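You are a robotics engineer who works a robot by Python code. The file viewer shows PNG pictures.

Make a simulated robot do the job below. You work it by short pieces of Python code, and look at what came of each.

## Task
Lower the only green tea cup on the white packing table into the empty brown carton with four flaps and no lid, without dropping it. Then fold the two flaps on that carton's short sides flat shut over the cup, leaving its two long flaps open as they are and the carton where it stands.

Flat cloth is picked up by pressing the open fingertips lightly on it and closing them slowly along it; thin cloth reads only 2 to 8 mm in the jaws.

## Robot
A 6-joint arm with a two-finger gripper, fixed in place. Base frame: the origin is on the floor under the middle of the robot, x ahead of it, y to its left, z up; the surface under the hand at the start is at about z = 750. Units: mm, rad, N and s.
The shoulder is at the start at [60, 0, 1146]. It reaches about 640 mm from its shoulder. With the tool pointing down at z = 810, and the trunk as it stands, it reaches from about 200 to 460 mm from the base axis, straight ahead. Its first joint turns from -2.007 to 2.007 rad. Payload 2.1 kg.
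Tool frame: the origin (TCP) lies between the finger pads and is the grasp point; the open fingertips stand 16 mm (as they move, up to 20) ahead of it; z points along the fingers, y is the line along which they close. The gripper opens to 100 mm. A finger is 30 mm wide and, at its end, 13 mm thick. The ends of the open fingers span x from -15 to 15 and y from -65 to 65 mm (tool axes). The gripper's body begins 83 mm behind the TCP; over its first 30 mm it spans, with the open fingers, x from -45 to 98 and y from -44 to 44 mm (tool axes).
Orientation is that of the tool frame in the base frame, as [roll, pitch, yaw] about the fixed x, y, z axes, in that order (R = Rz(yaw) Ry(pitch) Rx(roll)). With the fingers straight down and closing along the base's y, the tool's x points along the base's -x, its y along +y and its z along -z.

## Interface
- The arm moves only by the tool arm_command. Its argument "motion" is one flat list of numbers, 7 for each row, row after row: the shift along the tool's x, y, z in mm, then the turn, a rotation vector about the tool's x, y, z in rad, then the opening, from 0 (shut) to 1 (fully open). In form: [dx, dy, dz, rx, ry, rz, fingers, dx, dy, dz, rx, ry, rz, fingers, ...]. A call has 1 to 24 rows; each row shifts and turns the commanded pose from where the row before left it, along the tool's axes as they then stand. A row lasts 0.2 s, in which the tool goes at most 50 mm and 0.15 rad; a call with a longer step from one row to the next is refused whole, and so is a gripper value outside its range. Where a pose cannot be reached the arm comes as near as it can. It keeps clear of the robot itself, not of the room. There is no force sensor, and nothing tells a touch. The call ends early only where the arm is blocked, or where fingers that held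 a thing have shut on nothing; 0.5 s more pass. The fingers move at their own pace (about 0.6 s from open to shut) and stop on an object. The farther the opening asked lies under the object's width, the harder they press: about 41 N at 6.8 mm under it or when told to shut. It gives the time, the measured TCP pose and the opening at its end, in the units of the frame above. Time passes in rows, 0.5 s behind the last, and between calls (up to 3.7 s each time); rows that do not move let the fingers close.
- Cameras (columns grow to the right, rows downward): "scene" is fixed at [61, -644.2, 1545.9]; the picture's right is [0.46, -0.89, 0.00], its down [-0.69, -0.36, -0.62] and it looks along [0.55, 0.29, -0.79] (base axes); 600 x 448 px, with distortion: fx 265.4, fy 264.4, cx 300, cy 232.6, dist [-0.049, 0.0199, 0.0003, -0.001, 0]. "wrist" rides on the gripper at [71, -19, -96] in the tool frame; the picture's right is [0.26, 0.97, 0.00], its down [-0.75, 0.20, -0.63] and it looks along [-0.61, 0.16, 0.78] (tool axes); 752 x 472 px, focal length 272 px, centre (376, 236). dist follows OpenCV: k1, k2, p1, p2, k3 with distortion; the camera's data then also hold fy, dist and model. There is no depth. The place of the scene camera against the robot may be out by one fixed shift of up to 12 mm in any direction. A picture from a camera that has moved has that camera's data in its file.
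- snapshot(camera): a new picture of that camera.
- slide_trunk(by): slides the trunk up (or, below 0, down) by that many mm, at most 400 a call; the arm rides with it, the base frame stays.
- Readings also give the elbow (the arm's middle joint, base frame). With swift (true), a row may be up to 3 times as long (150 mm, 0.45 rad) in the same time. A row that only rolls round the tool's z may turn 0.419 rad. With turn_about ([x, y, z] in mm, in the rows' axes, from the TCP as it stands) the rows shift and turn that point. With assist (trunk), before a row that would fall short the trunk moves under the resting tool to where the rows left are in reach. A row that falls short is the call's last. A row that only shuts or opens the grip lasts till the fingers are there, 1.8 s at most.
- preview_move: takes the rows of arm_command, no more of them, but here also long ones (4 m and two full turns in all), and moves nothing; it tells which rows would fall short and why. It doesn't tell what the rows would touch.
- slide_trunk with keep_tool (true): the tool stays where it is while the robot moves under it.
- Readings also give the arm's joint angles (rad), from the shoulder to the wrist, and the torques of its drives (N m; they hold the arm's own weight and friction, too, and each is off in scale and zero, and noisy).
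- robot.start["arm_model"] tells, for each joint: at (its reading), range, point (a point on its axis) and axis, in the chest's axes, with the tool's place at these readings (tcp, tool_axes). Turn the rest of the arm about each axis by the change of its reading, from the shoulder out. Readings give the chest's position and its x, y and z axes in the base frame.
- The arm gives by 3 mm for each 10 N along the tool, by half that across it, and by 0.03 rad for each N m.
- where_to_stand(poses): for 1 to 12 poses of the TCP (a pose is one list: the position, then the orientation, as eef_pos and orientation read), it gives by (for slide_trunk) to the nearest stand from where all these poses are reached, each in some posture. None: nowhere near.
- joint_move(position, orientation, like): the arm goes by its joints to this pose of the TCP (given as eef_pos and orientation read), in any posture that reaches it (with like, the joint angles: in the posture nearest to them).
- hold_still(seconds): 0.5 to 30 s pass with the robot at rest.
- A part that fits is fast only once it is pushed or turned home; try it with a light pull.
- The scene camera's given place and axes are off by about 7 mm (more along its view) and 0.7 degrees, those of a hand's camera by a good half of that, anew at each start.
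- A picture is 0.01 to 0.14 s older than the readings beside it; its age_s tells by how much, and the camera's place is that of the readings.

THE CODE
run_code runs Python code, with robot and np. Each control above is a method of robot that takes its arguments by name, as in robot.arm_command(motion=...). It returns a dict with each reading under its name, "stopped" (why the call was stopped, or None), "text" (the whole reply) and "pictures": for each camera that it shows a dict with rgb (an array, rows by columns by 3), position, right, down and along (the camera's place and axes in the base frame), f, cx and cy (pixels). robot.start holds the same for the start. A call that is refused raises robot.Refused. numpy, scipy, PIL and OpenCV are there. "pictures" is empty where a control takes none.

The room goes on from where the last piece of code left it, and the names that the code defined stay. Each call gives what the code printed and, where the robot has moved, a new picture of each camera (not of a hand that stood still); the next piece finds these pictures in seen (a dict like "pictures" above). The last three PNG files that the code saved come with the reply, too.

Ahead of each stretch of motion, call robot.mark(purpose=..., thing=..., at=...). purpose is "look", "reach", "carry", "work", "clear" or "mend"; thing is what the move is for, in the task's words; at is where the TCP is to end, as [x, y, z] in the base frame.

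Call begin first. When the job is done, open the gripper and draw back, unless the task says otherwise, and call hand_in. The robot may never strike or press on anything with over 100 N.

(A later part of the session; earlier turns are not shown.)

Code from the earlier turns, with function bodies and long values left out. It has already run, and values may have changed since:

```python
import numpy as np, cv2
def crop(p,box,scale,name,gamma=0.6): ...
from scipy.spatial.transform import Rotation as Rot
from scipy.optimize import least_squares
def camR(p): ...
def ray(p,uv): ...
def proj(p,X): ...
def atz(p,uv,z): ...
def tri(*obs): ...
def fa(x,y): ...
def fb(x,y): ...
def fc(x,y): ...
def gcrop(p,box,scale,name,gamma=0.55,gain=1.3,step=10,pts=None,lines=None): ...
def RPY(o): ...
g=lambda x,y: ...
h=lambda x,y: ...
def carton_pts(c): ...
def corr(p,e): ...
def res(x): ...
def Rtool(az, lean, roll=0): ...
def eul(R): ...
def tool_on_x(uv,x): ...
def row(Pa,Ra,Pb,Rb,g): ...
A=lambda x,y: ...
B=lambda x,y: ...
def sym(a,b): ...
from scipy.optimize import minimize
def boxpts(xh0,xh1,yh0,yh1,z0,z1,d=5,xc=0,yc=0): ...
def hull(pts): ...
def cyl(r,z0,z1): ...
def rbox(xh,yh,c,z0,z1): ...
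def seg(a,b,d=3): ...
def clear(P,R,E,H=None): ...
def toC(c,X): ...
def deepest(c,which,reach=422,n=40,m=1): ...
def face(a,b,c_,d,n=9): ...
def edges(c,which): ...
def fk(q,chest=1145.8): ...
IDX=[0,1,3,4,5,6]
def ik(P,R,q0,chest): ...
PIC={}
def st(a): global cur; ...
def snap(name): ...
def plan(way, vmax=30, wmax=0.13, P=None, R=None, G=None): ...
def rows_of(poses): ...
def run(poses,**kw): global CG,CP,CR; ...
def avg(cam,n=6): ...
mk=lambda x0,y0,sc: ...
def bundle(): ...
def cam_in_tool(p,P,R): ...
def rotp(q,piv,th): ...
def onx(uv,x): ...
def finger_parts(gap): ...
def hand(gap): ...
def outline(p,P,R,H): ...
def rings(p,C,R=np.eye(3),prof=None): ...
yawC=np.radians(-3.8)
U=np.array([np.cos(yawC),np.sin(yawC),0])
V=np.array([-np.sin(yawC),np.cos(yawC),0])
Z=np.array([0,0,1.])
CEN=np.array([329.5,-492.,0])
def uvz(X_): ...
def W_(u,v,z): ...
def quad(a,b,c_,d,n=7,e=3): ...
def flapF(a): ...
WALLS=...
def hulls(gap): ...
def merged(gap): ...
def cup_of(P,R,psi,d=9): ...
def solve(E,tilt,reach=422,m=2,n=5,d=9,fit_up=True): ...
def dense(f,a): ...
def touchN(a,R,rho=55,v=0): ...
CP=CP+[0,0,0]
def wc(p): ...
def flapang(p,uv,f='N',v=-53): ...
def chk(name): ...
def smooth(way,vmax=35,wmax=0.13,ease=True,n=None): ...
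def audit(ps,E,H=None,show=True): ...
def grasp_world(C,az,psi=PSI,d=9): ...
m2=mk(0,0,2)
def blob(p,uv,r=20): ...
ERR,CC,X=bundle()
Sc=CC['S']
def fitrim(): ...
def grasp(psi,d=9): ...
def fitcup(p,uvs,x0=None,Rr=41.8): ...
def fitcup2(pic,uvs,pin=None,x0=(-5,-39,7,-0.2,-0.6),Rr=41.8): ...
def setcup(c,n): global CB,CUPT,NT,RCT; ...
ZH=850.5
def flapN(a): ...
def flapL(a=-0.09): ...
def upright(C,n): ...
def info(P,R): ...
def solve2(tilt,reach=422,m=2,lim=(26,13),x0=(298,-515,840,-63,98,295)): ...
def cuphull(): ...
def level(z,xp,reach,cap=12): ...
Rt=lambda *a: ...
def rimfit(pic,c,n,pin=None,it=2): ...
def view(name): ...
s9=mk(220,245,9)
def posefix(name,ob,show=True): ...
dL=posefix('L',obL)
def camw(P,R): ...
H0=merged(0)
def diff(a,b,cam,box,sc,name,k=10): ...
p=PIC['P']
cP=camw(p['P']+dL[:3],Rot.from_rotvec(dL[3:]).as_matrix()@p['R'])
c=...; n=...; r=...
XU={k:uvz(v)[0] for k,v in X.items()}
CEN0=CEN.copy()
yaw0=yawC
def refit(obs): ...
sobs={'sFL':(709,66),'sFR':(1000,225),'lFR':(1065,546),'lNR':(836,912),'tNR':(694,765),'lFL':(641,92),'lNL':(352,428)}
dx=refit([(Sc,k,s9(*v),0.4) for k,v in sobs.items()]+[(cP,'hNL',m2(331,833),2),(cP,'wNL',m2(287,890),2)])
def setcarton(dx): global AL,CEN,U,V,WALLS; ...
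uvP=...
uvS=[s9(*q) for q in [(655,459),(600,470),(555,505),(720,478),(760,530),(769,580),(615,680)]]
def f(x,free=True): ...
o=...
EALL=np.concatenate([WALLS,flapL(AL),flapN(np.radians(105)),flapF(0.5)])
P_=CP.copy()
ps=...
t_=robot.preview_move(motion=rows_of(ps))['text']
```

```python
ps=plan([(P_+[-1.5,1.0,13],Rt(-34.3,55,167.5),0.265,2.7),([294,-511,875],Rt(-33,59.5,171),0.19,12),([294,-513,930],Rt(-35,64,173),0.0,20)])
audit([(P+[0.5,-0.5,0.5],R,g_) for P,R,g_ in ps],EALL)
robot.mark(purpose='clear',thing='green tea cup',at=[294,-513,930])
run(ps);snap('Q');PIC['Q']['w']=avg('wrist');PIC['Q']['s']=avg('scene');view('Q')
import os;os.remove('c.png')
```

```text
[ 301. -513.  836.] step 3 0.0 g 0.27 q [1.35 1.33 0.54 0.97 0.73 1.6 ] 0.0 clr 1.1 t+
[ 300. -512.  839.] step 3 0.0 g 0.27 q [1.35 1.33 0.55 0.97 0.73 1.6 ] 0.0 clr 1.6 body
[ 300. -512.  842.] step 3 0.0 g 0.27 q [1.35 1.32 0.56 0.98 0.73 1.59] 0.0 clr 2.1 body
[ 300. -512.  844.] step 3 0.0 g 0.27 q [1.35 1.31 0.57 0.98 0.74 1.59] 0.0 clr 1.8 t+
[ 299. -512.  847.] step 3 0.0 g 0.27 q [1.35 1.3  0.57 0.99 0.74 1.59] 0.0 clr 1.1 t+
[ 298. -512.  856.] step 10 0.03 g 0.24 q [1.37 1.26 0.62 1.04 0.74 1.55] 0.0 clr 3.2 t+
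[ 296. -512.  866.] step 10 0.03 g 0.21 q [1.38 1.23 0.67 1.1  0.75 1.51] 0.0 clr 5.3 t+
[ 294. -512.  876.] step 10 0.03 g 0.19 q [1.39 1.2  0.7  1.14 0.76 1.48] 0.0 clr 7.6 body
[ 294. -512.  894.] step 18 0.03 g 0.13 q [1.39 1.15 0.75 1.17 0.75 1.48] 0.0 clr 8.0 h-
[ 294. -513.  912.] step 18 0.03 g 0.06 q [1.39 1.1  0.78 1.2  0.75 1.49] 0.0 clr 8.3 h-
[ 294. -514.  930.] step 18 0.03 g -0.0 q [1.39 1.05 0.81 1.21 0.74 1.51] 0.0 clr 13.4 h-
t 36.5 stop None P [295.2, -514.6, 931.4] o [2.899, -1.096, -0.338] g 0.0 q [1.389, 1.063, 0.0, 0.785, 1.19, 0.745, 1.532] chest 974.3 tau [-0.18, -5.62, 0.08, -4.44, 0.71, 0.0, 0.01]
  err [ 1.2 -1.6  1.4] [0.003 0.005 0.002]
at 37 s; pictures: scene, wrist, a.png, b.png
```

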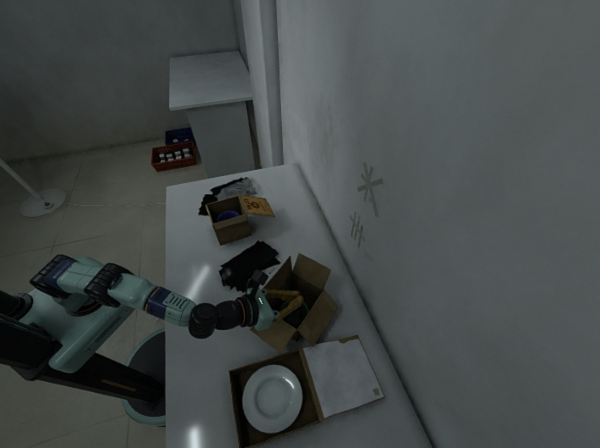

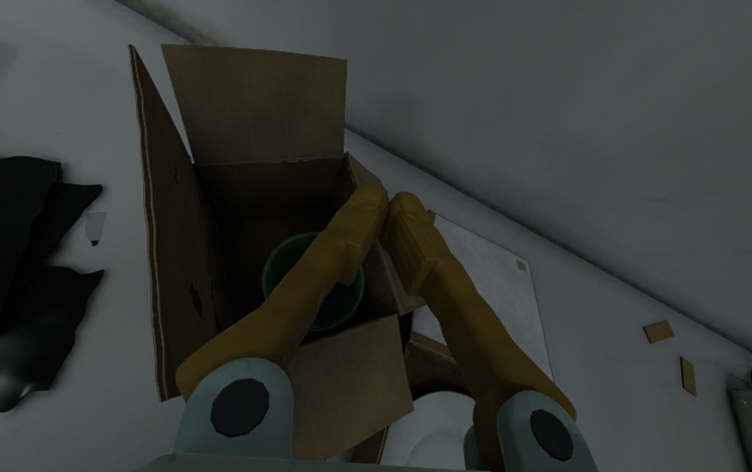

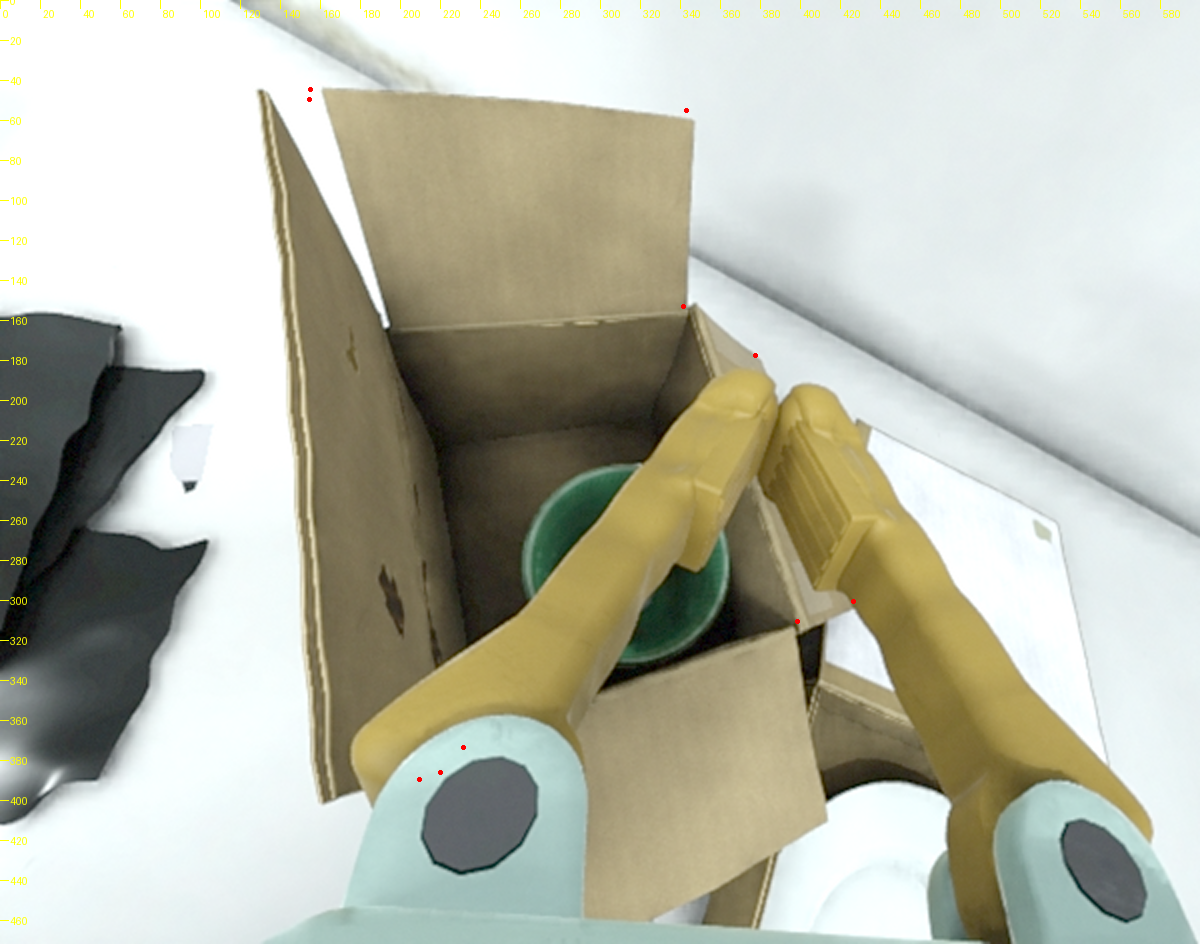

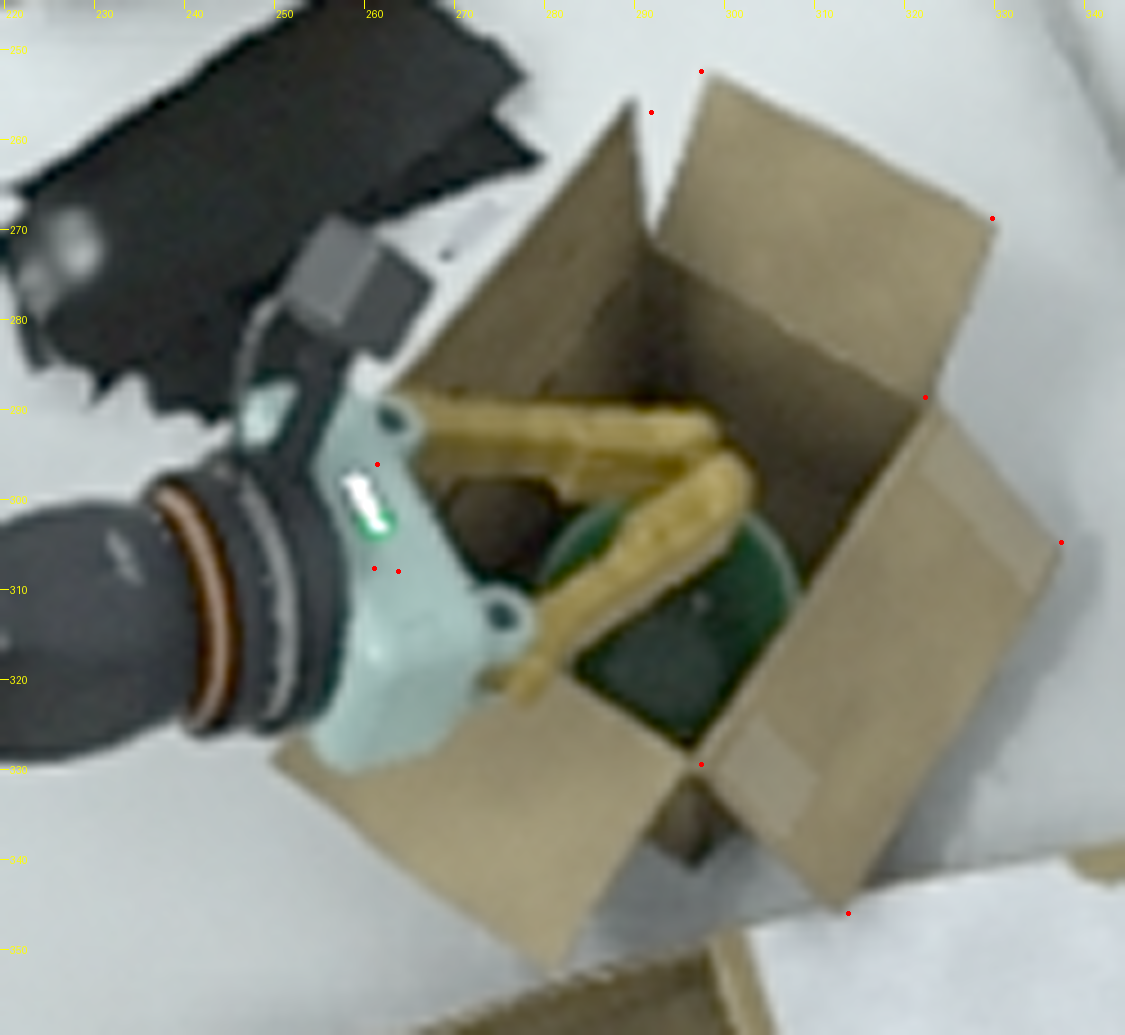

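```python
p=PIC['Q']
dQ=posefix('Q',{'p3':m2(205,372),'p4':m2(209,540),'p5':m2(190,487),'q2':m2(1058,523),'q3':m2(1042,530),'q1':m2(858,418),'q6':blob(p['w'],(658,331)),'q7':blob(p['w'],(688,375),24)})
cQ=camw(p['P']+dQ[:3],Rot.from_rotvec(dQ[3:]).as_matrix()@p['R'])
sobs={'sFL':(709,67),'sFR':(1000,225),'lFR':(1065,546),'lNR':(836,912),'tNR':(694,765),'lFL':(634,92)}
wobs={'sFL':(322,88),'lFL':(262,89),'lNL':(324,802),'tNR':(794,628)}
dx=refit([(Sc,k,s9(*v),0.4) for k,v in sobs.items()]+[(cQ,k,m2(*v),1) for k,v in wobs.items()]);setcarton(dx);print(np.degrees(AL))
uvQ=[m2(*q) for q in [(632,463),(575,477),(537,517),(523,562),(527,592),(625,664),(680,652),(718,610),(731,565)]]
o=least_squares(lambda x:[np.linalg.norm(atz(cQ,uv,x[2])[:2]-x[:2])-41.8 for uv in uvQ],[300,-500,808]);print('upright cup fit',uvz(o.x).round(1),np.round(o.fun,1))
print('far',flapang(cQ,m2(322,88),'F',53),flapang(cQ,m2(695,120),'F',-53),'near',flapang(cQ,m2(829,821)))
print('far hinge',uvz([atz(cQ,m2(*q),850) for q in [(388,330),(686,313)]]).round(1))
```

```text
Q [0.779 0.688 0.252 0.001 0.002 0.   ] {'p3': [1.6, 0.1], 'p4': [-0.3, -0.2], 'p5': [-0.6, 0.1], 'q2': [-0.0, -0.5], 'q3': [0.2, 0.2], 'q1': [-0.2, 0.1], 'q6': [0.1, 0.2], 'q7': [-0.1, -0.2]}
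shift [ 0.7 -0.5] yaw, long flap change [-1.6  6.3] [ 1.2  1.2  0.1  0.1 -0.1  1.6  1.3  1.3  0.4 -0.2  1.   1.5 -1.8 -1.3  0.2 -0.3 -0.1  0.6 -0.6 -0.7]
1.1237581243625225
upright cup fit [[-22.2 -15.1 810.3]] [ 0.1  0.1 -0.4  0.2  0.1 -0.3  0.5 -0.4  0.1]
far (array([50.1]), array([ 1.3, -0.9])) (array([25.4]), array([ 0.2, -0.3])) near (array([106.2]), array([-0.3,  0.3]))
far hinge [[ 66.6  52.5 850. ]
 [ 65.7 -54.7 850. ]]
at 37 s; pictures: none, as the robot has not moved
```

```python
UF=67.5
def flapF(a): return quad(W_(UF,53,ZH),W_(UF,-54,ZH),W_(UF+68*np.sin(a),-54,ZH+68*np.cos(a)),W_(UF+68*np.sin(a),53,ZH+68*np.cos(a)))
def denseF(a): return np.array([W_(UF+r*np.sin(a),v,ZH+r*np.cos(a)) for r in np.linspace(20,68,13) for v in np.linspace(-54,53,28)])
EST=np.concatenate([WALLS[WALLS[:,2]>835],flapL(AL),flapN(np.radians(105))])
SH=np.array([60,0,974.3]);TIPC=np.array([-9,0,8.])
def far(ad,xp,rho=56,m=6,reach=419,n=4,wv=0.0):
    a=np.radians(ad);F=denseF(a);d=np.sin(a)*U+np.cos(a)*Z;nn=np.cos(a)*U-np.sin(a)*Z;hg=W_(UF,0,ZH)
    def pr(x): return x[:3],Rtool(*x[3:6]/100)
    def con(x):
        P,R=pr(x);T=P+R@TIPC-hg
        hook=(68*np.cos(a)-(68-rho)-T[2]) if ad>0 else rho-T@d
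        return np.r_[clear(P,R,EST,H0)-m,clear(P,R,F,H0),reach-np.linalg.norm(P-220*R[:,2]-SH),hook,T@d-35,T@nn-4,42-abs(T@V)]
    def obj(x):
        P,R=pr(x);return (P+R@TIPC-hg)@nn+0.004*np.sum((x[3:]-xp[3:])**2)+0.002*((x[:3]-xp[:3])@V)**2
    out=[];rng=np.random.default_rng(0)
    for i in range(n):
        x0=xp.copy();x0[:3]=hg+55*d+20*nn+V*((xp[:3]-hg)@V);x0+=rng.normal(size=6)*[5,10,3,12,8,12]*(i>0)
        r=minimize(obj,x0,constraints={'type':'ineq','fun':con},method='SLSQP',options={'maxiter':60,'eps':1e-2,'ftol':1e-2},bounds=[(250,480),(-560,-430),(840,960),(-160,0),(20,150),(150,350)])
        if con(r.x).min()>-0.4: out.append(r)
    if not out: print(ad,'none');return None
    b=min(out,key=lambda r:r.fun);P,R=pr(b.x);T=P+R@TIPC-hg;cf=clear(P,R,F,H0);ce=clear(P,R,EST,H0)
    q,e=ik(P,R,[1,1.2,0,.6,.3,.5,2.3],974.3)
    print(ad,P.round(1),np.degrees(b.x[3:]/100).round(1),'rho,v,n',np.round([T@d,T@V,T@nn]),list(H0)[cf.argmin()],cf.min().round(1),list(H0)[ce.argmin()],ce.min().round(1),np.linalg.norm(P-220*R[:,2]-SH).round(),q[IDX].round(2))
    return b.x
xp=np.array([440,-490,905,-90,110,280.]);FP={}
for ad in (34,29,15,0,-15,-30,-45,-60,-70,-80,-90):
    x=far(ad,xp)
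    if x is not None: xp=x;FP[ad]=x
```

```text
34 none
29 [ 452.9 -467.   908.5] [-54.3  61.8 148.2] rho,v,n [66. 31. 22.] t -0.0 m 6.0 419.0 [ 0.84  1.19  0.61 -0.36  0.29  2.98]
15 [ 443.  -453.3  897.8] [-75.   76.9 144.4] rho,v,n [47. 42. 27.] p 0.1 p 6.0 411.0 [ 0.64  1.25  0.8   1.32 -0.67  1.44]
0 [ 441.4 -453.1  913. ] [-77.8  77.3 142.8] rho,v,n [54. 42. 36.] p 10.3 m 6.0 415.0 [ 0.63  1.26  0.71  1.45 -0.72  1.28]
-15 [ 429.2 -468.1  924.2] [-75.5  67.9 137.1] rho,v,n [56. 27. 41.] t 26.8 p 6.0 419.0 [ 0.71  1.2   0.61 -1.23  0.6   3.82]
-30 [ 416.3 -477.2  933.3] [-72.4  63.3 146.3] rho,v,n [56. 18. 48.] p 35.4 m 6.0 419.0 [ 0.77  1.14  0.61 -0.95  0.54  3.66]
-45 [ 365.6 -501.6  911.1] [-65.7  53.1 182.7] rho,v,n [56. -6. 13.] t 0.4 h 6.0 419.0 [ 0.97  1.11  0.61 -0.29  0.52  3.54]
-60 [ 355.2 -497.7  904.1] [-64.3  49.4 189.5] rho,v,n [56. -2. 16.] t 4.2 con 6.0 419.0 [ 1.    1.1   0.61 -0.17  0.58  3.53]
-70 [ 350.9 -495.1  902.4] [-62.5  47.6 192.6] rho,v,n [56.  0. 22.] t 10.8 m 6.0 419.0 [ 1.02  1.1   0.61 -0.09  0.61  3.49]
-80 [ 349.7 -490.7  901.2] [-63.7  46.3 198. ] rho,v,n [52.  5. 30.] t 19.1 body 6.0 419.0 [ 1.01  1.09  0.61 -0.12  0.64  3.63]
-90 [ 342.7 -475.   922.1] [-51.5  43.  192. ] rho,v,n [56. 21. 60.] t 47.1 m 6.0 419.0 [1.08 1.02 0.61 0.18 0.78 3.09]
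at 37 s; pictures: none, as the robot has not moved
```

```python
def far(ad,xp,rho=57,m=5,reach=420,n=4,rb=(-100,100),wo=0.004):
    a=np.radians(ad);F=denseF(a);d=np.sin(a)*U+np.cos(a)*Z;nn=np.cos(a)*U-np.sin(a)*Z;hg=W_(UF,0,ZH)
    tip=TIPC*[1 if abs(xp[5]-314)<157 else -1,1,1]
    def pr(x): return x[:3],Rtool(*x[3:6]/100)
    def con(x):
        P,R=pr(x);T=P+R@tip-hg
        hook=(68*np.cos(a)-(68-rho)-T[2]) if ad>0 else rho-T@d
        return np.r_[clear(P,R,EST,H0)-m,clear(P,R,F,H0),reach-np.linalg.norm(P-220*R[:,2]-SH),hook,T@d-35,T@nn-4,42-abs(T@V)]
    def obj(x):
        P,R=pr(x);return (P+R@tip-hg)@nn+wo*np.sum((x[3:]-xp[3:])**2)+0.002*((x[:3]-xp[:3])@V)**2
    out=[];rng=np.random.default_rng(0)
    for i in range(n):
        x0=xp.copy();x0[:3]=hg+62*d+20*nn+V*((xp[:3]-hg)@V)+[0,0,12];x0+=rng.normal(size=6)*[5,10,3,8,6,10]*(i>0)
        r=minimize(obj,x0,constraints={'type':'ineq','fun':con},method='SLSQP',options={'maxiter':60,'eps':1e-2,'ftol':1e-2},bounds=[(250,480),(-560,-430),(840,960),(-160,0),(20,150),rb])
        if con(r.x).min()>-0.4: out.append(r)
    if not out: print(ad,'none');return None
    b=min(out,key=lambda r:r.fun);P,R=pr(b.x);T=P+R@tip-hg;cf=clear(P,R,F,H0);ce=clear(P,R,EST,H0)
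    q,e=ik(P,R,[1,1.2,0,.6,0,.5,b.x[5]/100],974.3)
    print(ad,P.round(1),np.degrees(b.x[3:]/100).round(1),'rho,v,n',np.round([T@d,T@V,T@nn]),list(H0)[cf.argmin()],cf.min().round(1),list(H0)[ce.argmin()],ce.min().round(1),np.linalg.norm(P-220*R[:,2]-SH).round(),q[IDX].round(2))
    return b.x
for r0,rb in ((30,(-100,100)),(320,(250,340))):
    x00=far(0,np.array([420,-495,915,-95,105,r0]),rb=rb,wo=0.001,n=6)
    if x00 is None: continue
    for L in ((15,29,34),(-15,-30,-45,-60,-70,-80,-90)):
        xp=x00
        for ad in L:
            x=far(ad,xp,rb=rb,n=3)
            if x is not None: xp=x;FP[(r0,ad)]=x
```

```text
Traceback (most recent call last):
  File "code57", line 23, in <module>
    x00=far(0,np.array([420,-495,915,-95,105,r0]),rb=rb,wo=0.001,n=6)
  File "code57", line 14, in far
    x0=xp.copy();x0[:3]=hg+62*d+20*nn+V*((xp[:3]-hg)@V)+[0,0,12];x0+=rng.normal(size=6)*[5,10,3,8,6,10]*(i>0)
                                                                 ^^^^^^^^^^^^^^^^^^^^^^^^^^^^^^^^^^^^^^^^^^^^
numpy._core._exceptions._UFuncOutputCastingError: Cannot cast ufunc 'add' output from dtype('float64') to dtype('int64') with casting rule 'same_kind'
at 37 s; pictures: none, as the robot has not moved
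```

```python
for r0,rb in ((30,(-100,100)),(320,(250,340))):
    x00=far(0,np.array([420.,-495,915,-95,105,r0]),rb=rb,wo=0.001,n=6)
    if x00 is None: continue
    FP[(r0,0)]=x00
    for L in ((15,29,34),(-15,-30,-45,-60,-70,-80,-90)):
        xp=x00
        for ad in L:
            x=far(ad,xp,rb=rb,n=3)
            if x is not None: xp=x;FP[(r0,ad)]=x
```

```text
0 [ 435.7 -471.9  918.1] [-60.5  59.8 -32.2] rho,v,n [57. 25. 33.] t 12.5 m 5.0 420.0 [ 0.83  1.16  0.58 -0.51  0.41  0.02]
15 [ 435.3 -463.6  915.1] [-60.2  56.9 -42.6] rho,v,n [61. 32. 16.] t 0.0 m 5.0 420.0 [ 0.82  1.15  0.58 -0.44  0.47 -0.22]
29 [ 450.  -454.5  907.9] [-61.   58.4 -51.8] rho,v,n [64. 42. 16.] t -0.0 cam 12.3 420.0 [ 0.77  1.18  0.58 -0.59  0.46 -0.2 ]
34 [ 455.1 -454.4  904.4] [-62.4  60.5 -53.9] rho,v,n [65. 42. 16.] p -0.0 cam 15.0 420.0 [ 0.75  1.2   0.58 -0.75  0.44 -0.07]
-15 [ 402.3 -490.3  922.7] [-63.9  57.9  -1.1] rho,v,n [57.  7. 20.] t -0.0 m 5.0 420.0 [ 0.89  1.14  0.58 -0.43  0.46  0.49]
-30 [ 380.9 -502.4  919. ] [-63.4  56.2  -5.7] rho,v,n [57. -7. 14.] t -0.0 m 5.0 420.0 [ 0.96  1.13  0.58 -0.28  0.47  0.23]
-45 [ 363.9 -507.8  910.8] [-63.6  53.9  -3. ] rho,v,n [ 57. -13.  11.] t -0.0 h 5.0 420.0 [ 1.    1.14  0.58 -0.19  0.5   0.18]
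-60 [ 352.4 -509.1  902.7] [-61.9  51.6   6.2] rho,v,n [ 57. -15.  13.] t 2.7 body 5.0 420.0 [ 1.04  1.14  0.58 -0.07  0.53  0.19]
-70 [ 348.2 -502.5  899.2] [-58.   48.7  10.3] rho,v,n [57. -7. 18.] t 8.1 body 5.0 420.0 [1.07 1.13 0.58 0.07 0.59 0.09]
-80 [ 343.9 -499.6  897.2] [-54.7  47.4  12.4] rho,v,n [57. -5. 25.] t 15.8 ear 5.0 420.0 [ 1.09  1.12  0.58  0.17  0.63 -0.02]
-90 [ 338.9 -497.7  896. ] [-57.5  45.8  12.6] rho,v,n [57. -3. 34.] t 23.9 ear 5.0 420.0 [1.08 1.11 0.58 0.09 0.65 0.09]
0 [ 439.4 -464.5  918.9] [-59.1  58.2 160.4] rho,v,n [57. 34. 38.] p 10.1 m 5.0 420.0 [ 0.82  1.15  0.58 -0.43  0.44  3.3 ]
15 [ 438.  -457.3  916.1] [-57.9  55.3 149.1] rho,v,n [62. 41. 19.] t -0.0 m 5.0 420.0 [ 0.82  1.13  0.58 -0.33  0.5   3.  ]
29 [ 451.7 -457.4  909.3] [-54.7  58.  143.2] rho,v,n [66. 40. 18.] t -0.0 m 10.2 420.0 [ 0.82  1.17  0.58 -0.29  0.4   2.84]
34 [ 456.4 -460.6  906.1] [-53.2  60.  143.2] rho,v,n [68. 37. 19.] p 0.0 m 9.8 420.0 [ 0.83  1.19  0.58 -0.27  0.34  2.8 ]
-15 [ 438.6 -453.4  905.4] [-80.4  77.  148.6] rho,v,n [35. 42. 44.] p 16.8 p 5.0 420.0 [ 0.62  1.34  0.58 -1.6   0.76  4.43]
-30 [ 382.3 -492.1  919.9] [-76.5  58.9 183.8] rho,v,n [57.  3. 16.] t -0.0 m 5.0 420.0 [ 0.84  1.15  0.58 -0.81  0.6   4.19]
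-45 [ 364.9 -499.6  911.5] [-76.5  55.9 183.9] rho,v,n [57. -5. 13.] t -0.0 h 5.0 420.0 [ 0.89  1.15  0.58 -0.69  0.6   4.07]
-60 [ 352.2 -496.1  901.6] [-70.4  49.  193.9] rho,v,n [57. -1. 12.] t 0.7 ear 5.0 420.0 [ 0.96  1.12  0.58 -0.34  0.63  3.84]
-70 [ 348.7 -494.6  900.4] [-69.2  47.6 194.7] rho,v,n [57.  1. 20.] t 8.2 ear 5.0 420.0 [ 0.98  1.11  0.58 -0.28  0.65  3.78]
-80 [ 344.4 -492.6  898.6] [-66.9  45.8 194.8] rho,v,n [57.  3. 27.] t 16.3 ear 5.0 420.0 [ 1.    1.11  0.58 -0.19  0.67  3.67]
-90 [ 339.2 -490.2  897.9] [-67.5  44.3 194.8] rho,v,n [57.  5. 36.] t 25.2 ear 5.0 420.0 [ 1.01  1.1   0.58 -0.18  0.71  3.66]
at 37 s; pictures: none, as the robot has not moved
```

```python
TIPP=np.r_[hand(0)['t+'],hand(0)['t-']]
L1,L2=220.5,203.9
def fastq(P,R):
    w=P-220*R[:,2]-SH;az=np.arctan2(w[1],w[0]);D=min(np.linalg.norm(w),424.3);el=np.arctan2(w[2],np.hypot(w[0],w[1]))
    b=np.arccos((L2**2+D*D-L1**2)/(2*L2*D));e=el-b-0.148
    a=np.array([np.cos(az)*np.cos(e),np.sin(az)*np.cos(e),np.sin(e)]);y=np.cross(a,R[:,2]);q6=np.arcsin(min(1,np.linalg.norm(y)))
    return q6,np.arctan2(y@R[:,0],y@R[:,1])%(2*np.pi)
print(fastq(PIC['Q']['P'],PIC['Q']['R']),PIC['Q']['q'])
def low(u,xp,m=4,reach=421,n=3):
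    def pr(x): return x[:3],Rtool(*x[3:6]/100)
    def con(x):
        P,R=pr(x);T=uvz(P+R@TIPC)[0];q6,q7=fastq(P,R)
        return np.r_[clear(P,R,EST,H0)-m,reach-np.linalg.norm(P-220*R[:,2]-SH),u+.2-T[0],T[0]-u+.2,36-abs(T[1]),100*(2.9-q7),100*(q6-0.25)]
    def obj(x):
        P,R=pr(x);return max((P+TIPP@R.T)[:,2].min(),880)+0.003*np.sum((x[3:]-xp[3:])**2)
    out=[];rng=np.random.default_rng(0)
    for i in range(n):
        x0=xp.copy();x0[:3]=W_(u,uvz(xp[:3])[0,1],930);x0+=rng.normal(size=6)*[2,10,3,8,6,10]*(i>0)
        r=minimize(obj,x0,constraints={'type':'ineq','fun':con},method='SLSQP',options={'maxiter':60,'eps':1e-2,'ftol':1e-2},bounds=[(250,480),(-560,-430),(840,960),(-160,0),(20,150),(150,340)])
        if con(r.x).min()>-0.4: out.append(r)
    b=min(out,key=lambda r:r.fun);P,R=pr(b.x);ce=clear(P,R,EST,H0)
    print(u,P.round(1),np.degrees(b.x[3:]/100).round(1),'v',uvz(P+R@TIPC)[0,1].round(),'low',(P+TIPP@R.T)[:,2].min().round(1),list(H0)[ce.argmin()],np.round(fastq(P,R),2));return b.x
xp=np.array([440.,-490,915,-95,105,280]);LW={}
for u in (125,115,105,95,85,75,65,50,35,20):
    xp=LW[u]=low(u,xp)
```

```text
(np.float64(0.7508246829527447), np.float64(1.548630851176385)) [1.389, 1.063, 0.0, 0.785, 1.19, 0.745, 1.532]
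125 [ 459.8 -463.1  901. ] [-52.5  61.1 150.5] v 36.0 low 880.0 m [0.31 2.9 ]
115 [ 450.8 -461.8  901.6] [-54.6  58.4 143.5] v 36.0 low 880.0 m [0.39 2.83]
105 [ 442.3 -460.3  902. ] [-59.7  56.6 133.3] v 36.0 low 880.0 m [0.47 2.86]
95 [ 433.9 -458.5  901.6] [-67.1  56.8 118.5] v 36.0 low 880.0 m [0.56 2.9 ]
85 [ 425.4 -456.5  899.8] [-75.3  59.2 100.4] v 36.0 low 880.0 m [0.66 2.9 ]
75 [ 412.2 -467.7  946.1] [-64.   55.2  98. ] v 23.0 low 926.5 m [0.62 2.2 ]
65 [ 398.2 -491.3  937.2] [-53.   56.8 105. ] v -2.0 low 916.7 m [0.5  1.71]
50 [ 383.3 -490.2  933.5] [-51.5  53.5 108.5] v -2.0 low 912.6 m [0.58 1.66]
35 [ 368.3 -490.   930. ] [-50.3  50.9 110.7] v -3.0 low 909.0 h [0.65 1.62]
20 [ 353.3 -490.2  926.8] [-49.4  48.6 110.5] v -4.0 low 905.9 h [0.71 1.56]
at 37 s; pictures: none, as the robot has not moved
```

```python
x70=np.array([405.,-500,920,-88,103,310.])
for i in range(3): x70=low(72,x70,m=3)
xp=x70
for u in (80,88,96,104,112,120): xp=LW[u]=low(u,xp,m=3,n=2)
xp=x70
for u in (62,50,38,26,15): xp=LW[u]=low(u,xp,m=3,n=2)
```

```text
72 [ 399.8 -490.7  913.9] [-46.9  57.2 194.8] v 9.0 low 894.6 m [0.44 2.9 ]
72 [ 399.6 -490.5  913.7] [-46.   56.5 194.8] v 9.0 low 894.3 con [0.5 2.9]
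72 [ 399.6 -490.5  913.7] [-46.   56.5 194.8] v 9.0 low 894.3 con [0.5 2.9]
80 [ 407.4 -491.   914.6] [-46.7  58.2 193.4] v 9.0 low 895.4 body [0.45 2.9 ]
88 [ 415.8 -488.9  916.4] [-47.2  59.3 190.6] v 11.0 low 897.3 m [0.42 2.9 ]
96 [ 424.3 -482.7  917.8] [-46.   59.4 191.4] v 18.0 low 898.7 body [0.42 2.9 ]
104 [ 432.4 -480.6  918.3] [-45.9  60.7 190.9] v 21.0 low 899.2 body [0.39 2.9 ]
112 [ 440.6 -479.4  918.7] [-46.6  62.3 188.5] v 22.0 low 899.8 body [0.34 2.9 ]
120 [ 455.  -462.8  901.9] [-52.9  59.6 150.3] v 36.0 low 880.9 m [0.35 2.87]
62 [ 389.8 -490.5  912.1] [-47.   55.3 194.8] v 8.0 low 892.7 con [0.48 2.9 ]
50 [ 378.1 -491.2  909.6] [-48.5  54.2 194.8] v 6.0 low 890.0 con [0.45 2.9 ]
38 [ 366.6 -490.   907.3] [-48.   51.6 194.8] v 7.0 low 887.6 con [0.53 2.9 ]
26 [ 355.1 -488.8  905. ] [-47.5  48.9 194.8] v 8.0 low 885.2 con [0.6 2.9]
15 [ 344.5 -487.   902.4] [-46.1  45.8 194.8] v 9.0 low 882.5 m [0.73 2.9 ]
at 37 s; pictures: none, as the robot has not moved
```

```python
def far(ad,xp,rho=59,m=6,reach=420,n=2,wo=0.01):
    a=np.radians(ad);F=denseF(a);d=np.sin(a)*U+np.cos(a)*Z;nn=np.cos(a)*U-np.sin(a)*Z;hg=W_(UF,0,ZH)
    def pr(x): return x[:3],Rtool(*x[3:6]/100)
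    def con(x):
        P,R=pr(x);T=P+R@TIPC-hg;q6,q7=fastq(P,R)
        hook=(68*np.cos(a)-(68-rho)-T[2]) if ad>0 else rho-T@d
        return np.r_[clear(P,R,EST,H0)-m,clear(P,R,F,H0),reach-np.linalg.norm(P-220*R[:,2]-SH),hook,T@d-35,T@nn-4,40-abs(T@V),100*(2.88-q7),100*(q6-0.3)]
    def obj(x):
        P,R=pr(x);return (P+R@TIPC-hg)@nn+wo*np.sum((x[3:]-xp[3:])**2)+0.002*((x[:3]-xp[:3])@V)**2
    out=[];rng=np.random.default_rng(0)
    for i in range(n):
        x0=xp.copy();x0[:3]=hg+62*d+15*nn+V*((xp[:3]-hg)@V)+[0,0,12];x0+=rng.normal(size=6)*[3,4,3,3,3,3]*(i>0)
        r=minimize(obj,x0,constraints={'type':'ineq','fun':con},method='SLSQP',options={'maxiter':60,'eps':1e-2,'ftol':1e-2},bounds=[(250,480),(-560,-430),(840,960),(-160,0),(20,150),(250,360)])
        if con(r.x).min()>-0.4: out.append(r)
    if not out: print(ad,'none');return None
    b=min(out,key=lambda r:r.fun);P,R=pr(b.x);T=P+R@TIPC-hg;cf=clear(P,R,F,H0);ce=clear(P,R,EST,H0)
    print(ad,P.round(1),np.degrees(b.x[3:]/100).round(1),'rho,v,n',np.round([T@d,T@V,T@nn]),'low',(P+TIPP@R.T)[:,2].min().round(1),list(H0)[cf.argmin()],cf.min().round(1),list(H0)[ce.argmin()],ce.min().round(1),np.round(fastq(P,R),2))
    return b.x
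FP={};x0_=np.r_[407,-491,918,np.radians([-45,58,194])*100];FP[0]=far(0,x0_,rho=59,m=7)
xp=FP[0]
for ad,rho in ((15,61),(29,64),(38,67)):
    x=far(ad,xp,rho=rho,n=4);FP[ad]=x;xp=xp if x is None else x
xp=FP[0]
for ad in (-15,-30,-45,-55):
    x=far(ad,xp,rho=58,m=7);FP[ad]=x;xp=xp if x is None else x
```

```text
0 none
Traceback (most recent call last):
  File "code61", line 23, in <module>
    x=far(ad,xp,rho=rho,n=4);FP[ad]=x;xp=xp if x is None else x
  File "code61", line 13, in far
    x0=xp.copy();x0[:3]=hg+62*d+15*nn+V*((xp[:3]-hg)@V)+[0,0,12];x0+=rng.normal(size=6)*[3,4,3,3,3,3]*(i>0)
       ^^^^^^^
AttributeError: 'NoneType' object has no attribute 'copy'
at 37 s; pictures: none, as the robot has not moved
```

```python
def lowz(xy,R,m):
    z=950
    while clear(np.r_[xy,z-0.5],R,EST,H0).min()>m: z-=0.5
    return z
def simF(ps,a0=29):
    a=a0
    for P,R,g_ in ps:
        while a>-100 and clear(P,R,denseF(np.radians(a)),H0).min()<0.7: a-=1
        ce=clear(P,R,EST,H0);cf=clear(P,R,denseF(np.radians(a)),H0)
        print(P.round(0),'uv',uvz(P+R@TIPC)[0,:2].round(),'low',(P+TIPP@R.T)[:,2].min().round(1),'flap',a,'top',round(ZH+68*np.cos(np.radians(a)),1),'d',cf.min().round(1),'| clr',ce.min().round(1),list(H0)[ce.argmin()],'reach',np.linalg.norm(P-220*R[:,2]-SH).round(1),np.round(fastq(P,R),2))
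xp=x70
for u in (72,84,96,108,120): xp=LW[u]=low(u,xp,m=6,n=1,reach=420.5)
xp=LW[72]
for u in (60,48,36,24): xp=LW[u]=low(u,xp,m=7,n=1,reach=420.5)
```

```text
72 [ 399.6 -489.9  919.1] [-46.5  57.1 194.8] v 9.0 low 899.7 con [0.47 2.9 ]
84 [ 411.7 -486.4  920. ] [-45.7  58.3 194.5] v 14.0 low 900.7 m [0.46 2.9 ]
96 [ 424.3 -483.9  921.7] [-46.9  60.1 189.7] v 17.0 low 902.7 m [0.4 2.9]
108 [ 436.6 -479.7  922.5] [-46.   61.9 188.4] v 22.0 low 903.7 m [0.35 2.85]
120 [ 455.6 -462.2  902.1] [-54.4  60.  144.6] v 36.0 low 880.6 m [0.34 2.9 ]
60 [ 388.1 -489.3  919.3] [-46.8  55.1 194.8] v 9.0 low 899.9 con [0.5 2.9]
48 [ 376.1 -489.   917.3] [-47.   53.  194.8] v 9.0 low 897.7 con [0.54 2.9 ]
36 [ 364.5 -488.3  915.2] [-46.9  50.7 194.8] v 9.0 low 895.4 con [0.59 2.9 ]
24 [ 352.8 -487.6  913. ] [-46.8  48.5 194.8] v 9.0 low 893.2 con [0.66 2.9 ]
at 37 s; pictures: none, as the robot has not moved
```

```python
OFF=np.array([1.5,-0.3,1.0])
app=smooth([(np.array([335,-505,958])-OFF,Rt(-41,62,177),0),(np.array([425,-478,952])-OFF,Rt(-46.5,63,180),0),(np.array([449,-470,935])-OFF,Rt(-47,63,181),0),(np.array([452,-469,917])-OFF,Rt(-47,62,181),0)],vmax=28)
audit([(P+OFF,R,g_) for P,R,g_ in app],np.r_[EST,denseF(np.radians(29))],H0)
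print(robot.preview_move(motion=rows_of(app))['text'])
SW=[([437,-475,918.5],(-46,60.5,187)),([424,-481,919.5],(-46,59.5,190)),([411,-485,920],(-45.5,58.5,192)),([399,-488,920],(-46,57.3,192.5)),([387,-489,919.5],(-46,55.5,193)),([376,-489,917.5],(-46.5,53.5,193)),([365,-488,915],(-46.5,51.3,193)),([354,-487,912],(-46.5,49.3,193))]
simF([(np.array([452,-469,917.]),Rt(-47,62,181),0)]+[(np.array(P,float),Rt(*a),0) for P,a in SW])
```

```text
[ 304. -512.  938.] step 12 0.03 g -0.0 q [1.36 1.02 0.83 1.19 0.7  1.57] 0.0 clr 18.3 ear
[ 320. -508.  950.] step 21 0.07 g -0.0 q [1.3  0.97 0.85 1.1  0.62 1.74] 0.0 clr 17.2 con
[ 342. -503.  961.] step 25 0.07 g 0.0 q [1.22 0.95 0.84 0.95 0.53 1.98] 0.0 clr 20.8 con
[ 366. -497.  964.] step 25 0.05 g 0.0 q [1.14 0.95 0.82 0.81 0.46 2.18] 0.0 clr 24.2 con
[ 391. -489.  962.] step 26 0.03 g 0.0 q [1.06 0.97 0.79 0.68 0.39 2.36] 0.0 clr 22.1 con
[ 417. -481.  955.] step 28 0.03 g 0.0 q [0.99 1.01 0.75 0.52 0.33 2.55] 0.0 clr 16.2 con
[ 441. -473.  944.] step 28 0.02 g 0.0 q [0.93 1.09 0.66 0.33 0.31 2.79] 0.0 clr 16.5 t
[ 451. -469.  928.] step 19 0.01 g 0.0 q [0.9  1.16 0.59 0.24 0.31 2.89] 0.0 clr 6.2 t
[ 452. -469.  917.] step 11 0.01 g 0.0 q [0.9  1.18 0.58 0.24 0.31 2.9 ] 0.0 clr -1.2 t
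every row is in reach
[ 452. -469.  917.] uv [121.  33.] low 898.9 flap 19 top 914.8 d 0.7 | clr 1.9 m reach 419.9 [0.31 2.9 ]
[ 437. -475.  918.] uv [107.  27.] low 899.8 flap -1 top 918.5 d 0.9 | clr 1.7 m reach 419.6 [0.36 2.86]
[ 424. -481.  920.] uv [95. 20.] low 900.5 flap -8 top 917.8 d 0.9 | clr 3.2 m reach 419.5 [0.4  2.86]
[ 411. -485.  920.] uv [83. 15.] low 900.8 flap -17 top 915.5 d 0.8 | clr 4.0 m reach 418.6 [0.43 2.81]
[ 399. -488.  920.] uv [71. 11.] low 900.8 flap -23 top 913.1 d 1.3 | clr 4.2 m reach 417.5 [0.45 2.81]
[ 387. -489.  920.] uv [59.  9.] low 900.2 flap -30 top 909.4 d 1.2 | clr 5.7 con reach 417.0 [0.49 2.81]
[ 376. -489.  918.] uv [48.  8.] low 898.0 flap -37 top 904.8 d 1.3 | clr 5.0 con reach 416.3 [0.52 2.83]
[ 365. -488.  915.] uv [36.  9.] low 895.4 flap -44 top 899.4 d 0.8 | clr 5.6 con reach 416.1 [0.57 2.83]
[ 354. -487.  912.] uv [25.  9.] low 892.3 flap -52 top 892.4 d 1.5 | clr 5.1 m reach 415.5 [0.61 2.83]
at 37 s; pictures: scene, wrist
```

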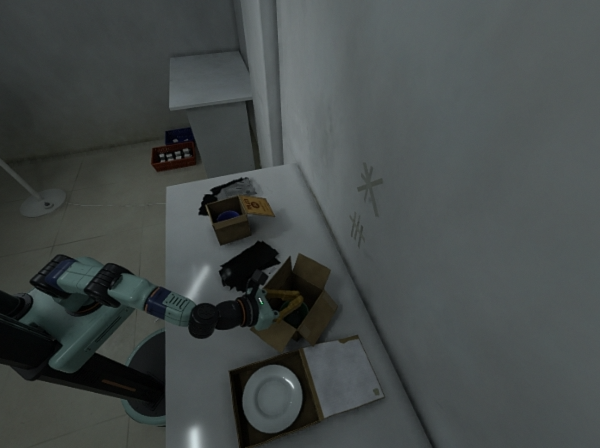

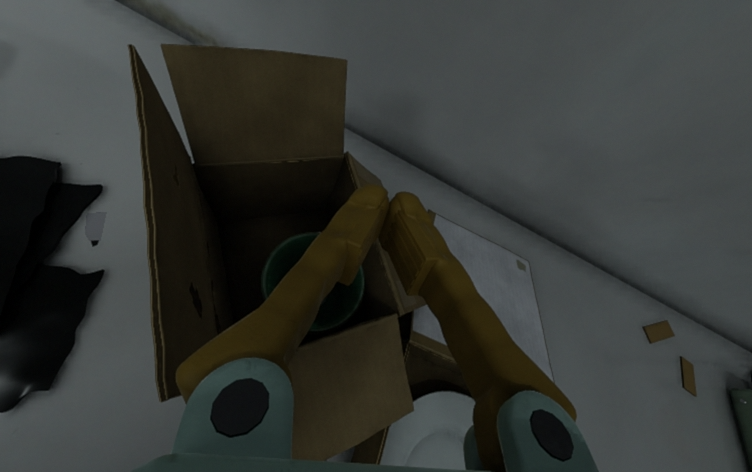

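```python
def minu(v,z,R,m,u0=135):
    u=u0
    while u>40 and clear(W_(u-0.5,v,z),R,EST,H0).min()>m: u-=0.5
    return W_(u,v,z)
for a,v,z in (((-66,59,120),40,890),((-70,61,112),42,890),((-62,59,130),40,890),((-70,61,112),42,900)):
    R=Rt(*a);P=minu(v,z,R,4);print(a)
    simF([(P+k*U,R,0) for k in (28,20,10,0)])
```

```text
(-66, 59, 120)
[ 470. -465.  890.] uv [132.  32.] low 868.3 flap 29 top 910.0 d 10.5 | clr 19.0 con reach 444.7 [0.59 2.93]
[ 462. -465.  890.] uv [124.  32.] low 868.3 flap 29 top 910.0 d 4.1 | clr 18.0 ear reach 438.2 [0.59 2.91]
[ 452. -464.  890.] uv [114.  32.] low 868.3 flap 21 top 914.0 d 1.2 | clr 11.8 ear reach 430.3 [0.58 2.89]
[ 442. -463.  890.] uv [104.  32.] low 868.3 flap 11 top 917.3 d 1.0 | clr 4.3 m reach 422.4 [0.51 2.97]
(-70, 61, 112)
[ 464. -463.  890.] uv [125.  34.] low 868.9 flap 29 top 910.0 d 8.1 | clr 22.1 con reach 440.9 [0.63 2.97]
[ 456. -462.  890.] uv [117.  34.] low 868.9 flap 29 top 910.0 d 0.8 | clr 18.7 ear reach 434.4 [0.62 2.95]
[ 446. -461.  890.] uv [107.  34.] low 868.9 flap 19 top 914.8 d 0.8 | clr 13.4 m reach 426.2 [0.61 2.94]
[ 436. -460.  890.] uv [97. 34.] low 868.9 flap 9 top 917.7 d 1.3 | clr 4.2 m reach 418.2 [0.51 3.15]
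(-62, 59, 130)
[ 478. -466.  890.] uv [141.  33.] low 868.0 flap 29 top 910.0 d 14.0 | clr 19.4 con reach 446.1 [0.54 2.98]
[ 470. -465.  890.] uv [133.  33.] low 868.0 flap 29 top 910.0 d 7.4 | clr 16.9 ear reach 439.8 [0.54 2.96]
[ 460. -464.  890.] uv [123.  33.] low 868.0 flap 26 top 911.6 d 0.8 | clr 8.7 ear reach 431.9 [0.53 2.93]
[ 450. -464.  890.] uv [113.  33.] low 868.0 flap 14 top 916.5 d 0.9 | clr 4.4 m reach 424.1 [0.51 2.92]
(-70, 61, 112)
[ 461. -463.  900.] uv [122.  34.] low 878.9 flap 29 top 910.0 d 7.9 | clr 23.7 con reach 438.7 [0.64 2.93]
[ 453. -462.  900.] uv [114.  34.] low 878.9 flap 28 top 910.5 d 1.3 | clr 20.9 ear reach 432.2 [0.63 2.92]
[ 443. -461.  900.] uv [104.  34.] low 878.9 flap 17 top 915.5 d 1.6 | clr 13.4 m reach 424.1 [0.61 2.93]
[ 433. -460.  900.] uv [94. 34.] low 878.9 flap 8 top 917.8 d 1.3 | clr 4.2 m reach 416.1 [0.5  3.16]
at 37 s; pictures: none, as the robot has not moved
```

```python
def fitpose(Pd,ad_,m=4,reach=420,F=None,mf=0,wP=(1,1,1)):
    xd=np.r_[Pd,np.radians(ad_)*100]
    def pr(x): return x[:3],Rtool(*x[3:6]/100)
    def con(x):
        P,R=pr(x);q6,q7=fastq(P,R)
        return np.r_[clear(P,R,EST,H0)-m,reach-np.linalg.norm(P-220*R[:,2]-SH),100*(2.88-q7),100*(q6-0.3),(clear(P,R,F,H0)-mf) if F is not None else []]
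    r=minimize(lambda x:np.sum(np.array(wP)*(x[:3]-xd[:3])**2)*0.1+0.01*np.sum((x[3:]-xd[3:])**2),xd+[6,0,3,0,3,0],constraints={'type':'ineq','fun':con},method='SLSQP',options={'maxiter':80,'eps':1e-2,'ftol':1e-4})
    print(r.x[:3].round(1),np.degrees(r.x[3:]/100).round(1),con(r.x).min().round(1));return pr(r.x)+(0,)
S1=[fitpose(*a) for a in [([462,-463,893],(-64,68,118)),([451,-462,896],(-66,64,116)),([441,-461,900],(-68,62,114)),([433,-461,905],(-68,60,114)),
   ([436,-465,920],(-63,59,128)),([435,-470,926],(-56,59,155)),([428,-478,925],(-49,59,180)),([415,-485,922],(-46,58.5,191))]]
S2=[(np.array(P,float)+[0,-1,0.5],Rt(*a),0) for P,a in SW[3:]]
full=plan(S1[1:]+S2,vmax=8,wmax=0.13,P=S1[0][0],R=S1[0][1],G=0)
simF([S1[0]]+full)
```

```text
[ 461.6 -462.8  893.2] [-58.1  63.4 116.3] -0.0
[ 450.8 -462.   896.1] [-62.1  61.1 114.6] -0.0
[ 440.9 -461.1  900.1] [-65.6  59.4 112.7] -0.0
[ 433.1 -461.1  905. ] [-67.6  58.2 113.5] -0.0
[ 436. -465.  920.] [-62.3  58.5 127.7] -0.0
[ 435.  -470.1  926. ] [-54.4  58.3 154.6] -0.0
[ 428. -478.  925.] [-48.5  59.3 179.9] -0.0
[ 415. -485.  922.] [-46.   58.8 191. ] -0.0
[ 462. -463.  893.] uv [125.  33.] low 871.8 flap 29 top 910.0 d 2.6 | clr 15.0 ear reach 420.0 [0.3  2.88]
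[ 456. -462.  895.] uv [119.  33.] low 873.3 flap 27 top 911.1 d 1.0 | clr 13.1 ear reach 419.8 [0.35 2.89]
[ 451. -462.  896.] uv [113.  33.] low 874.7 flap 23 top 913.1 d 0.8 | clr 13.7 ear reach 420.0 [0.4  2.88]
[ 446. -462.  898.] uv [108.  33.] low 876.8 flap 19 top 914.8 d 1.0 | clr 12.5 m reach 419.9 [0.44 2.88]
[ 441. -461.  900.] uv [103.  33.] low 878.9 flap 15 top 916.2 d 0.9 | clr 10.1 m reach 420.0 [0.48 2.88]
[ 437. -461.  903.] uv [99. 33.] low 881.3 flap 12 top 917.0 d 1.2 | clr 7.8 m reach 419.9 [0.51 2.88]
[ 433. -461.  905.] uv [94. 33.] low 883.7 flap 9 top 917.7 d 1.7 | clr 5.4 m reach 420.0 [0.53 2.88]
[ 435. -463.  913.] uv [97. 31.] low 890.8 flap 9 top 917.7 d 4.5 | clr 6.8 m reach 420.0 [0.5  2.88]
[ 436. -465.  920.] uv [99. 30.] low 898.0 flap 9 top 917.7 d 8.6 | clr 9.4 m reach 420.0 [0.48 2.88]
[ 436. -466.  921.] uv [99. 29.] low 899.5 flap 9 top 917.7 d 9.3 | clr 9.0 m reach 420.2 [0.47 2.88]
[ 435. -468.  923.] uv [100.  29.] low 901.3 flap 9 top 917.7 d 8.6 | clr 8.8 m reach 420.3 [0.45 2.88]
[ 435. -469.  924.] uv [100.  28.] low 903.2 flap 9 top 917.7 d 8.0 | clr 8.8 m reach 420.2 [0.44 2.88]
[ 435. -470.  926.] uv [101.  28.] low 905.4 flap 9 top 917.7 d 7.5 | clr 9.1 m reach 420.0 [0.42 2.88]
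[ 433. -472.  926.] uv [100.  26.] low 905.9 flap 9 top 917.7 d 5.2 | clr 7.9 m reach 420.0 [0.42 2.88]
[ 431. -474.  925.] uv [99. 25.] low 906.3 flap 9 top 917.7 d 3.1 | clr 7.0 m reach 419.9 [0.41 2.89]
[ 430. -476.  925.] uv [98. 23.] low 906.5 flap 8 top 917.8 d 1.1 | clr 6.5 m reach 419.7 [0.4  2.88]
[ 428. -478.  925.] uv [98. 22.] low 907.0 flap 4 top 918.3 d 1.0 | clr 6.4 m reach 419.5 [0.39 2.88]
[ 421. -481.  923.] uv [92. 19.] low 904.9 flap -3 top 918.4 d 1.0 | clr 5.6 m reach 419.7 [0.41 2.86]
[ 415. -485.  922.] uv [87. 15.] low 902.9 flap -12 top 917.0 d 0.7 | clr 6.0 m reach 420.0 [0.44 2.86]
[ 410. -486.  921.] uv [81. 13.] low 902.4 flap -15 top 916.2 d 1.3 | clr 5.6 m reach 419.4 [0.44 2.84]
[ 404. -488.  921.] uv [76. 12.] low 901.8 flap -20 top 914.4 d 1.3 | clr 5.2 m reach 418.9 [0.45 2.83]
[ 399. -489.  920.] uv [71. 10.] low 901.3 flap -21 top 914.0 d 0.8 | clr 5.0 m reach 418.5 [0.46 2.82]
[ 393. -490.  920.] uv [65.  9.] low 901.0 flap -26 top 911.6 d 1.2 | clr 4.7 con reach 418.1 [0.48 2.82]
[ 387. -490.  920.] uv [59.  8.] low 900.7 flap -30 top 909.4 d 1.6 | clr 5.4 con reach 417.9 [0.5  2.82]
[ 382. -490.  919.] uv [53.  8.] low 899.6 flap -33 top 907.5 d 1.3 | clr 4.6 con reach 417.6 [0.52 2.82]
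[ 376. -490.  918.] uv [48.  7.] low 898.5 flap -36 top 905.5 d 0.8 | clr 4.7 con reach 417.3 [0.54 2.83]
[ 370. -490.  917.] uv [42.  8.] low 897.2 flap -40 top 902.6 d 0.9 | clr 4.7 con reach 417.1 [0.56 2.84]
[ 365. -489.  916.] uv [36.  8.] low 895.9 flap -44 top 899.4 d 1.3 | clr 5.1 con reach 417.0 [0.58 2.84]
[ 360. -488.  914.] uv [31.  8.] low 894.4 flap -48 top 896.0 d 1.6 | clr 5.4 con reach 416.7 [0.6  2.84]
[ 354. -488.  912.] uv [25.  8.] low 892.8 flap -51 top 893.3 d 0.9 | clr 5.2 con reach 416.5 [0.62 2.83]
at 37 s; pictures: none, as the robot has not moved
```

```python
sh=lambda ps,o:[(P+o,R,g_) for P,R,g_ in ps]
st0=fitpose([466,-461,896],(-58,64,117))
app=smooth(sh([(np.array([335,-503,962.]),Rt(-41,62,165),0),(np.array([415,-474,965.]),Rt(-52,63,132),0),(np.array([459,-462,935.]),Rt(-57,65,119),0),st0],-OFF),vmax=30,wmax=0.11)
ps=app+plan(sh(S1[1:4],-OFF),vmax=7,P=app[-1][0],R=app[-1][1],G=0)
audit(sh(ps,OFF),np.r_[EST,denseF(np.radians(29))],H0);print(len(ps),robot.preview_move(motion=rows_of(ps))['text'])
```

```text
[ 465.2 -460.1  896.1] [-57.6  63.7 116.4] -0.0
[ 305. -511.  938.] step 14 0.03 g -0.0 q [1.36 1.02 0.83 1.18 0.69 1.53] 0.0 clr 16.9 ear
[ 322. -507.  952.] step 23 0.06 g -0.0 q [1.29 0.96 0.86 1.09 0.61 1.62] 0.0 clr 22.4 con
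[ 341. -501.  966.] step 24 0.07 g 0.0 q [1.22 0.92 0.85 0.94 0.54 1.74] 0.0 clr 21.6 con
[ 356. -496.  974.] step 18 0.08 g 0.0 q [1.16 0.9  0.85 0.79 0.48 1.83] 0.0 clr 27.4 con
[ 370. -490.  978.] step 15 0.1 g 0.0 q [1.11 0.89 0.85 0.67 0.43 1.88] 0.0 clr 30.0 con
[ 383. -485.  976.] step 15 0.11 g 0.0 q [1.05 0.89 0.87 0.55 0.37 1.9 ] 0.0 clr 26.2 p
[ 400. -479.  971.] step 18 0.12 g 0.0 q [0.99 0.9  0.88 0.37 0.29 1.99] 0.0 clr 20.5 m
[ 421. -472.  962.] step 24 0.12 g 0.0 q [ 0.92  0.94  0.86 -0.02  0.23  2.29] 0.0 clr 13.8 p
[ 445. -466.  950.] step 28 0.11 g 0.0 q [ 0.84  1.04  0.76 -0.5   0.25  2.69] 0.0 clr 16.3 p
[ 461. -461.  930.] step 26 0.07 g 0.0 q [ 0.79  1.15  0.63 -0.7   0.3   2.83] 0.0 clr 16.1 p
[ 465. -460.  908.] step 22 0.03 g 0.0 q [ 0.78  1.22  0.59 -0.74  0.3   2.86] 0.0 clr 10.7 p
[ 465. -460.  896.] step 12 0.01 g 0.0 q [ 0.78  1.25  0.58 -0.77  0.3   2.89] 0.0 clr 6.5 p
[ 460. -461.  896.] step 5 0.03 g 0.0 q [ 0.77  1.24  0.59 -0.78  0.33  2.89] 0.0 clr 2.9 p
[ 456. -461.  896.] step 5 0.03 g 0.0 q [ 0.77  1.23  0.58 -0.78  0.36  2.89] 0.0 clr -0.9 p
[ 451. -462.  896.] step 5 0.03 g 0.0 q [ 0.77  1.23  0.58 -0.77  0.4   2.89] 0.0 clr -3.5 p
[ 446. -462.  898.] step 5 0.03 g 0.0 q [ 0.77  1.21  0.58 -0.77  0.44  2.89] 0.0 clr -6.7 p
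[ 441. -461.  900.] step 5 0.03 g 0.0 q [ 0.76  1.2   0.58 -0.77  0.48  2.88] 0.0 clr -9.5 p
[ 437. -461.  903.] step 5 0.02 g 0.0 q [ 0.76  1.19  0.58 -0.76  0.5   2.89] 0.0 clr -8.6 t
[ 433. -461.  905.] step 5 0.02 g 0.0 q [ 0.76  1.18  0.58 -0.75  0.53  2.88] 0.0 clr -9.9 t
19 every row is in reach
at 37 s; pictures: scene, wrist
```

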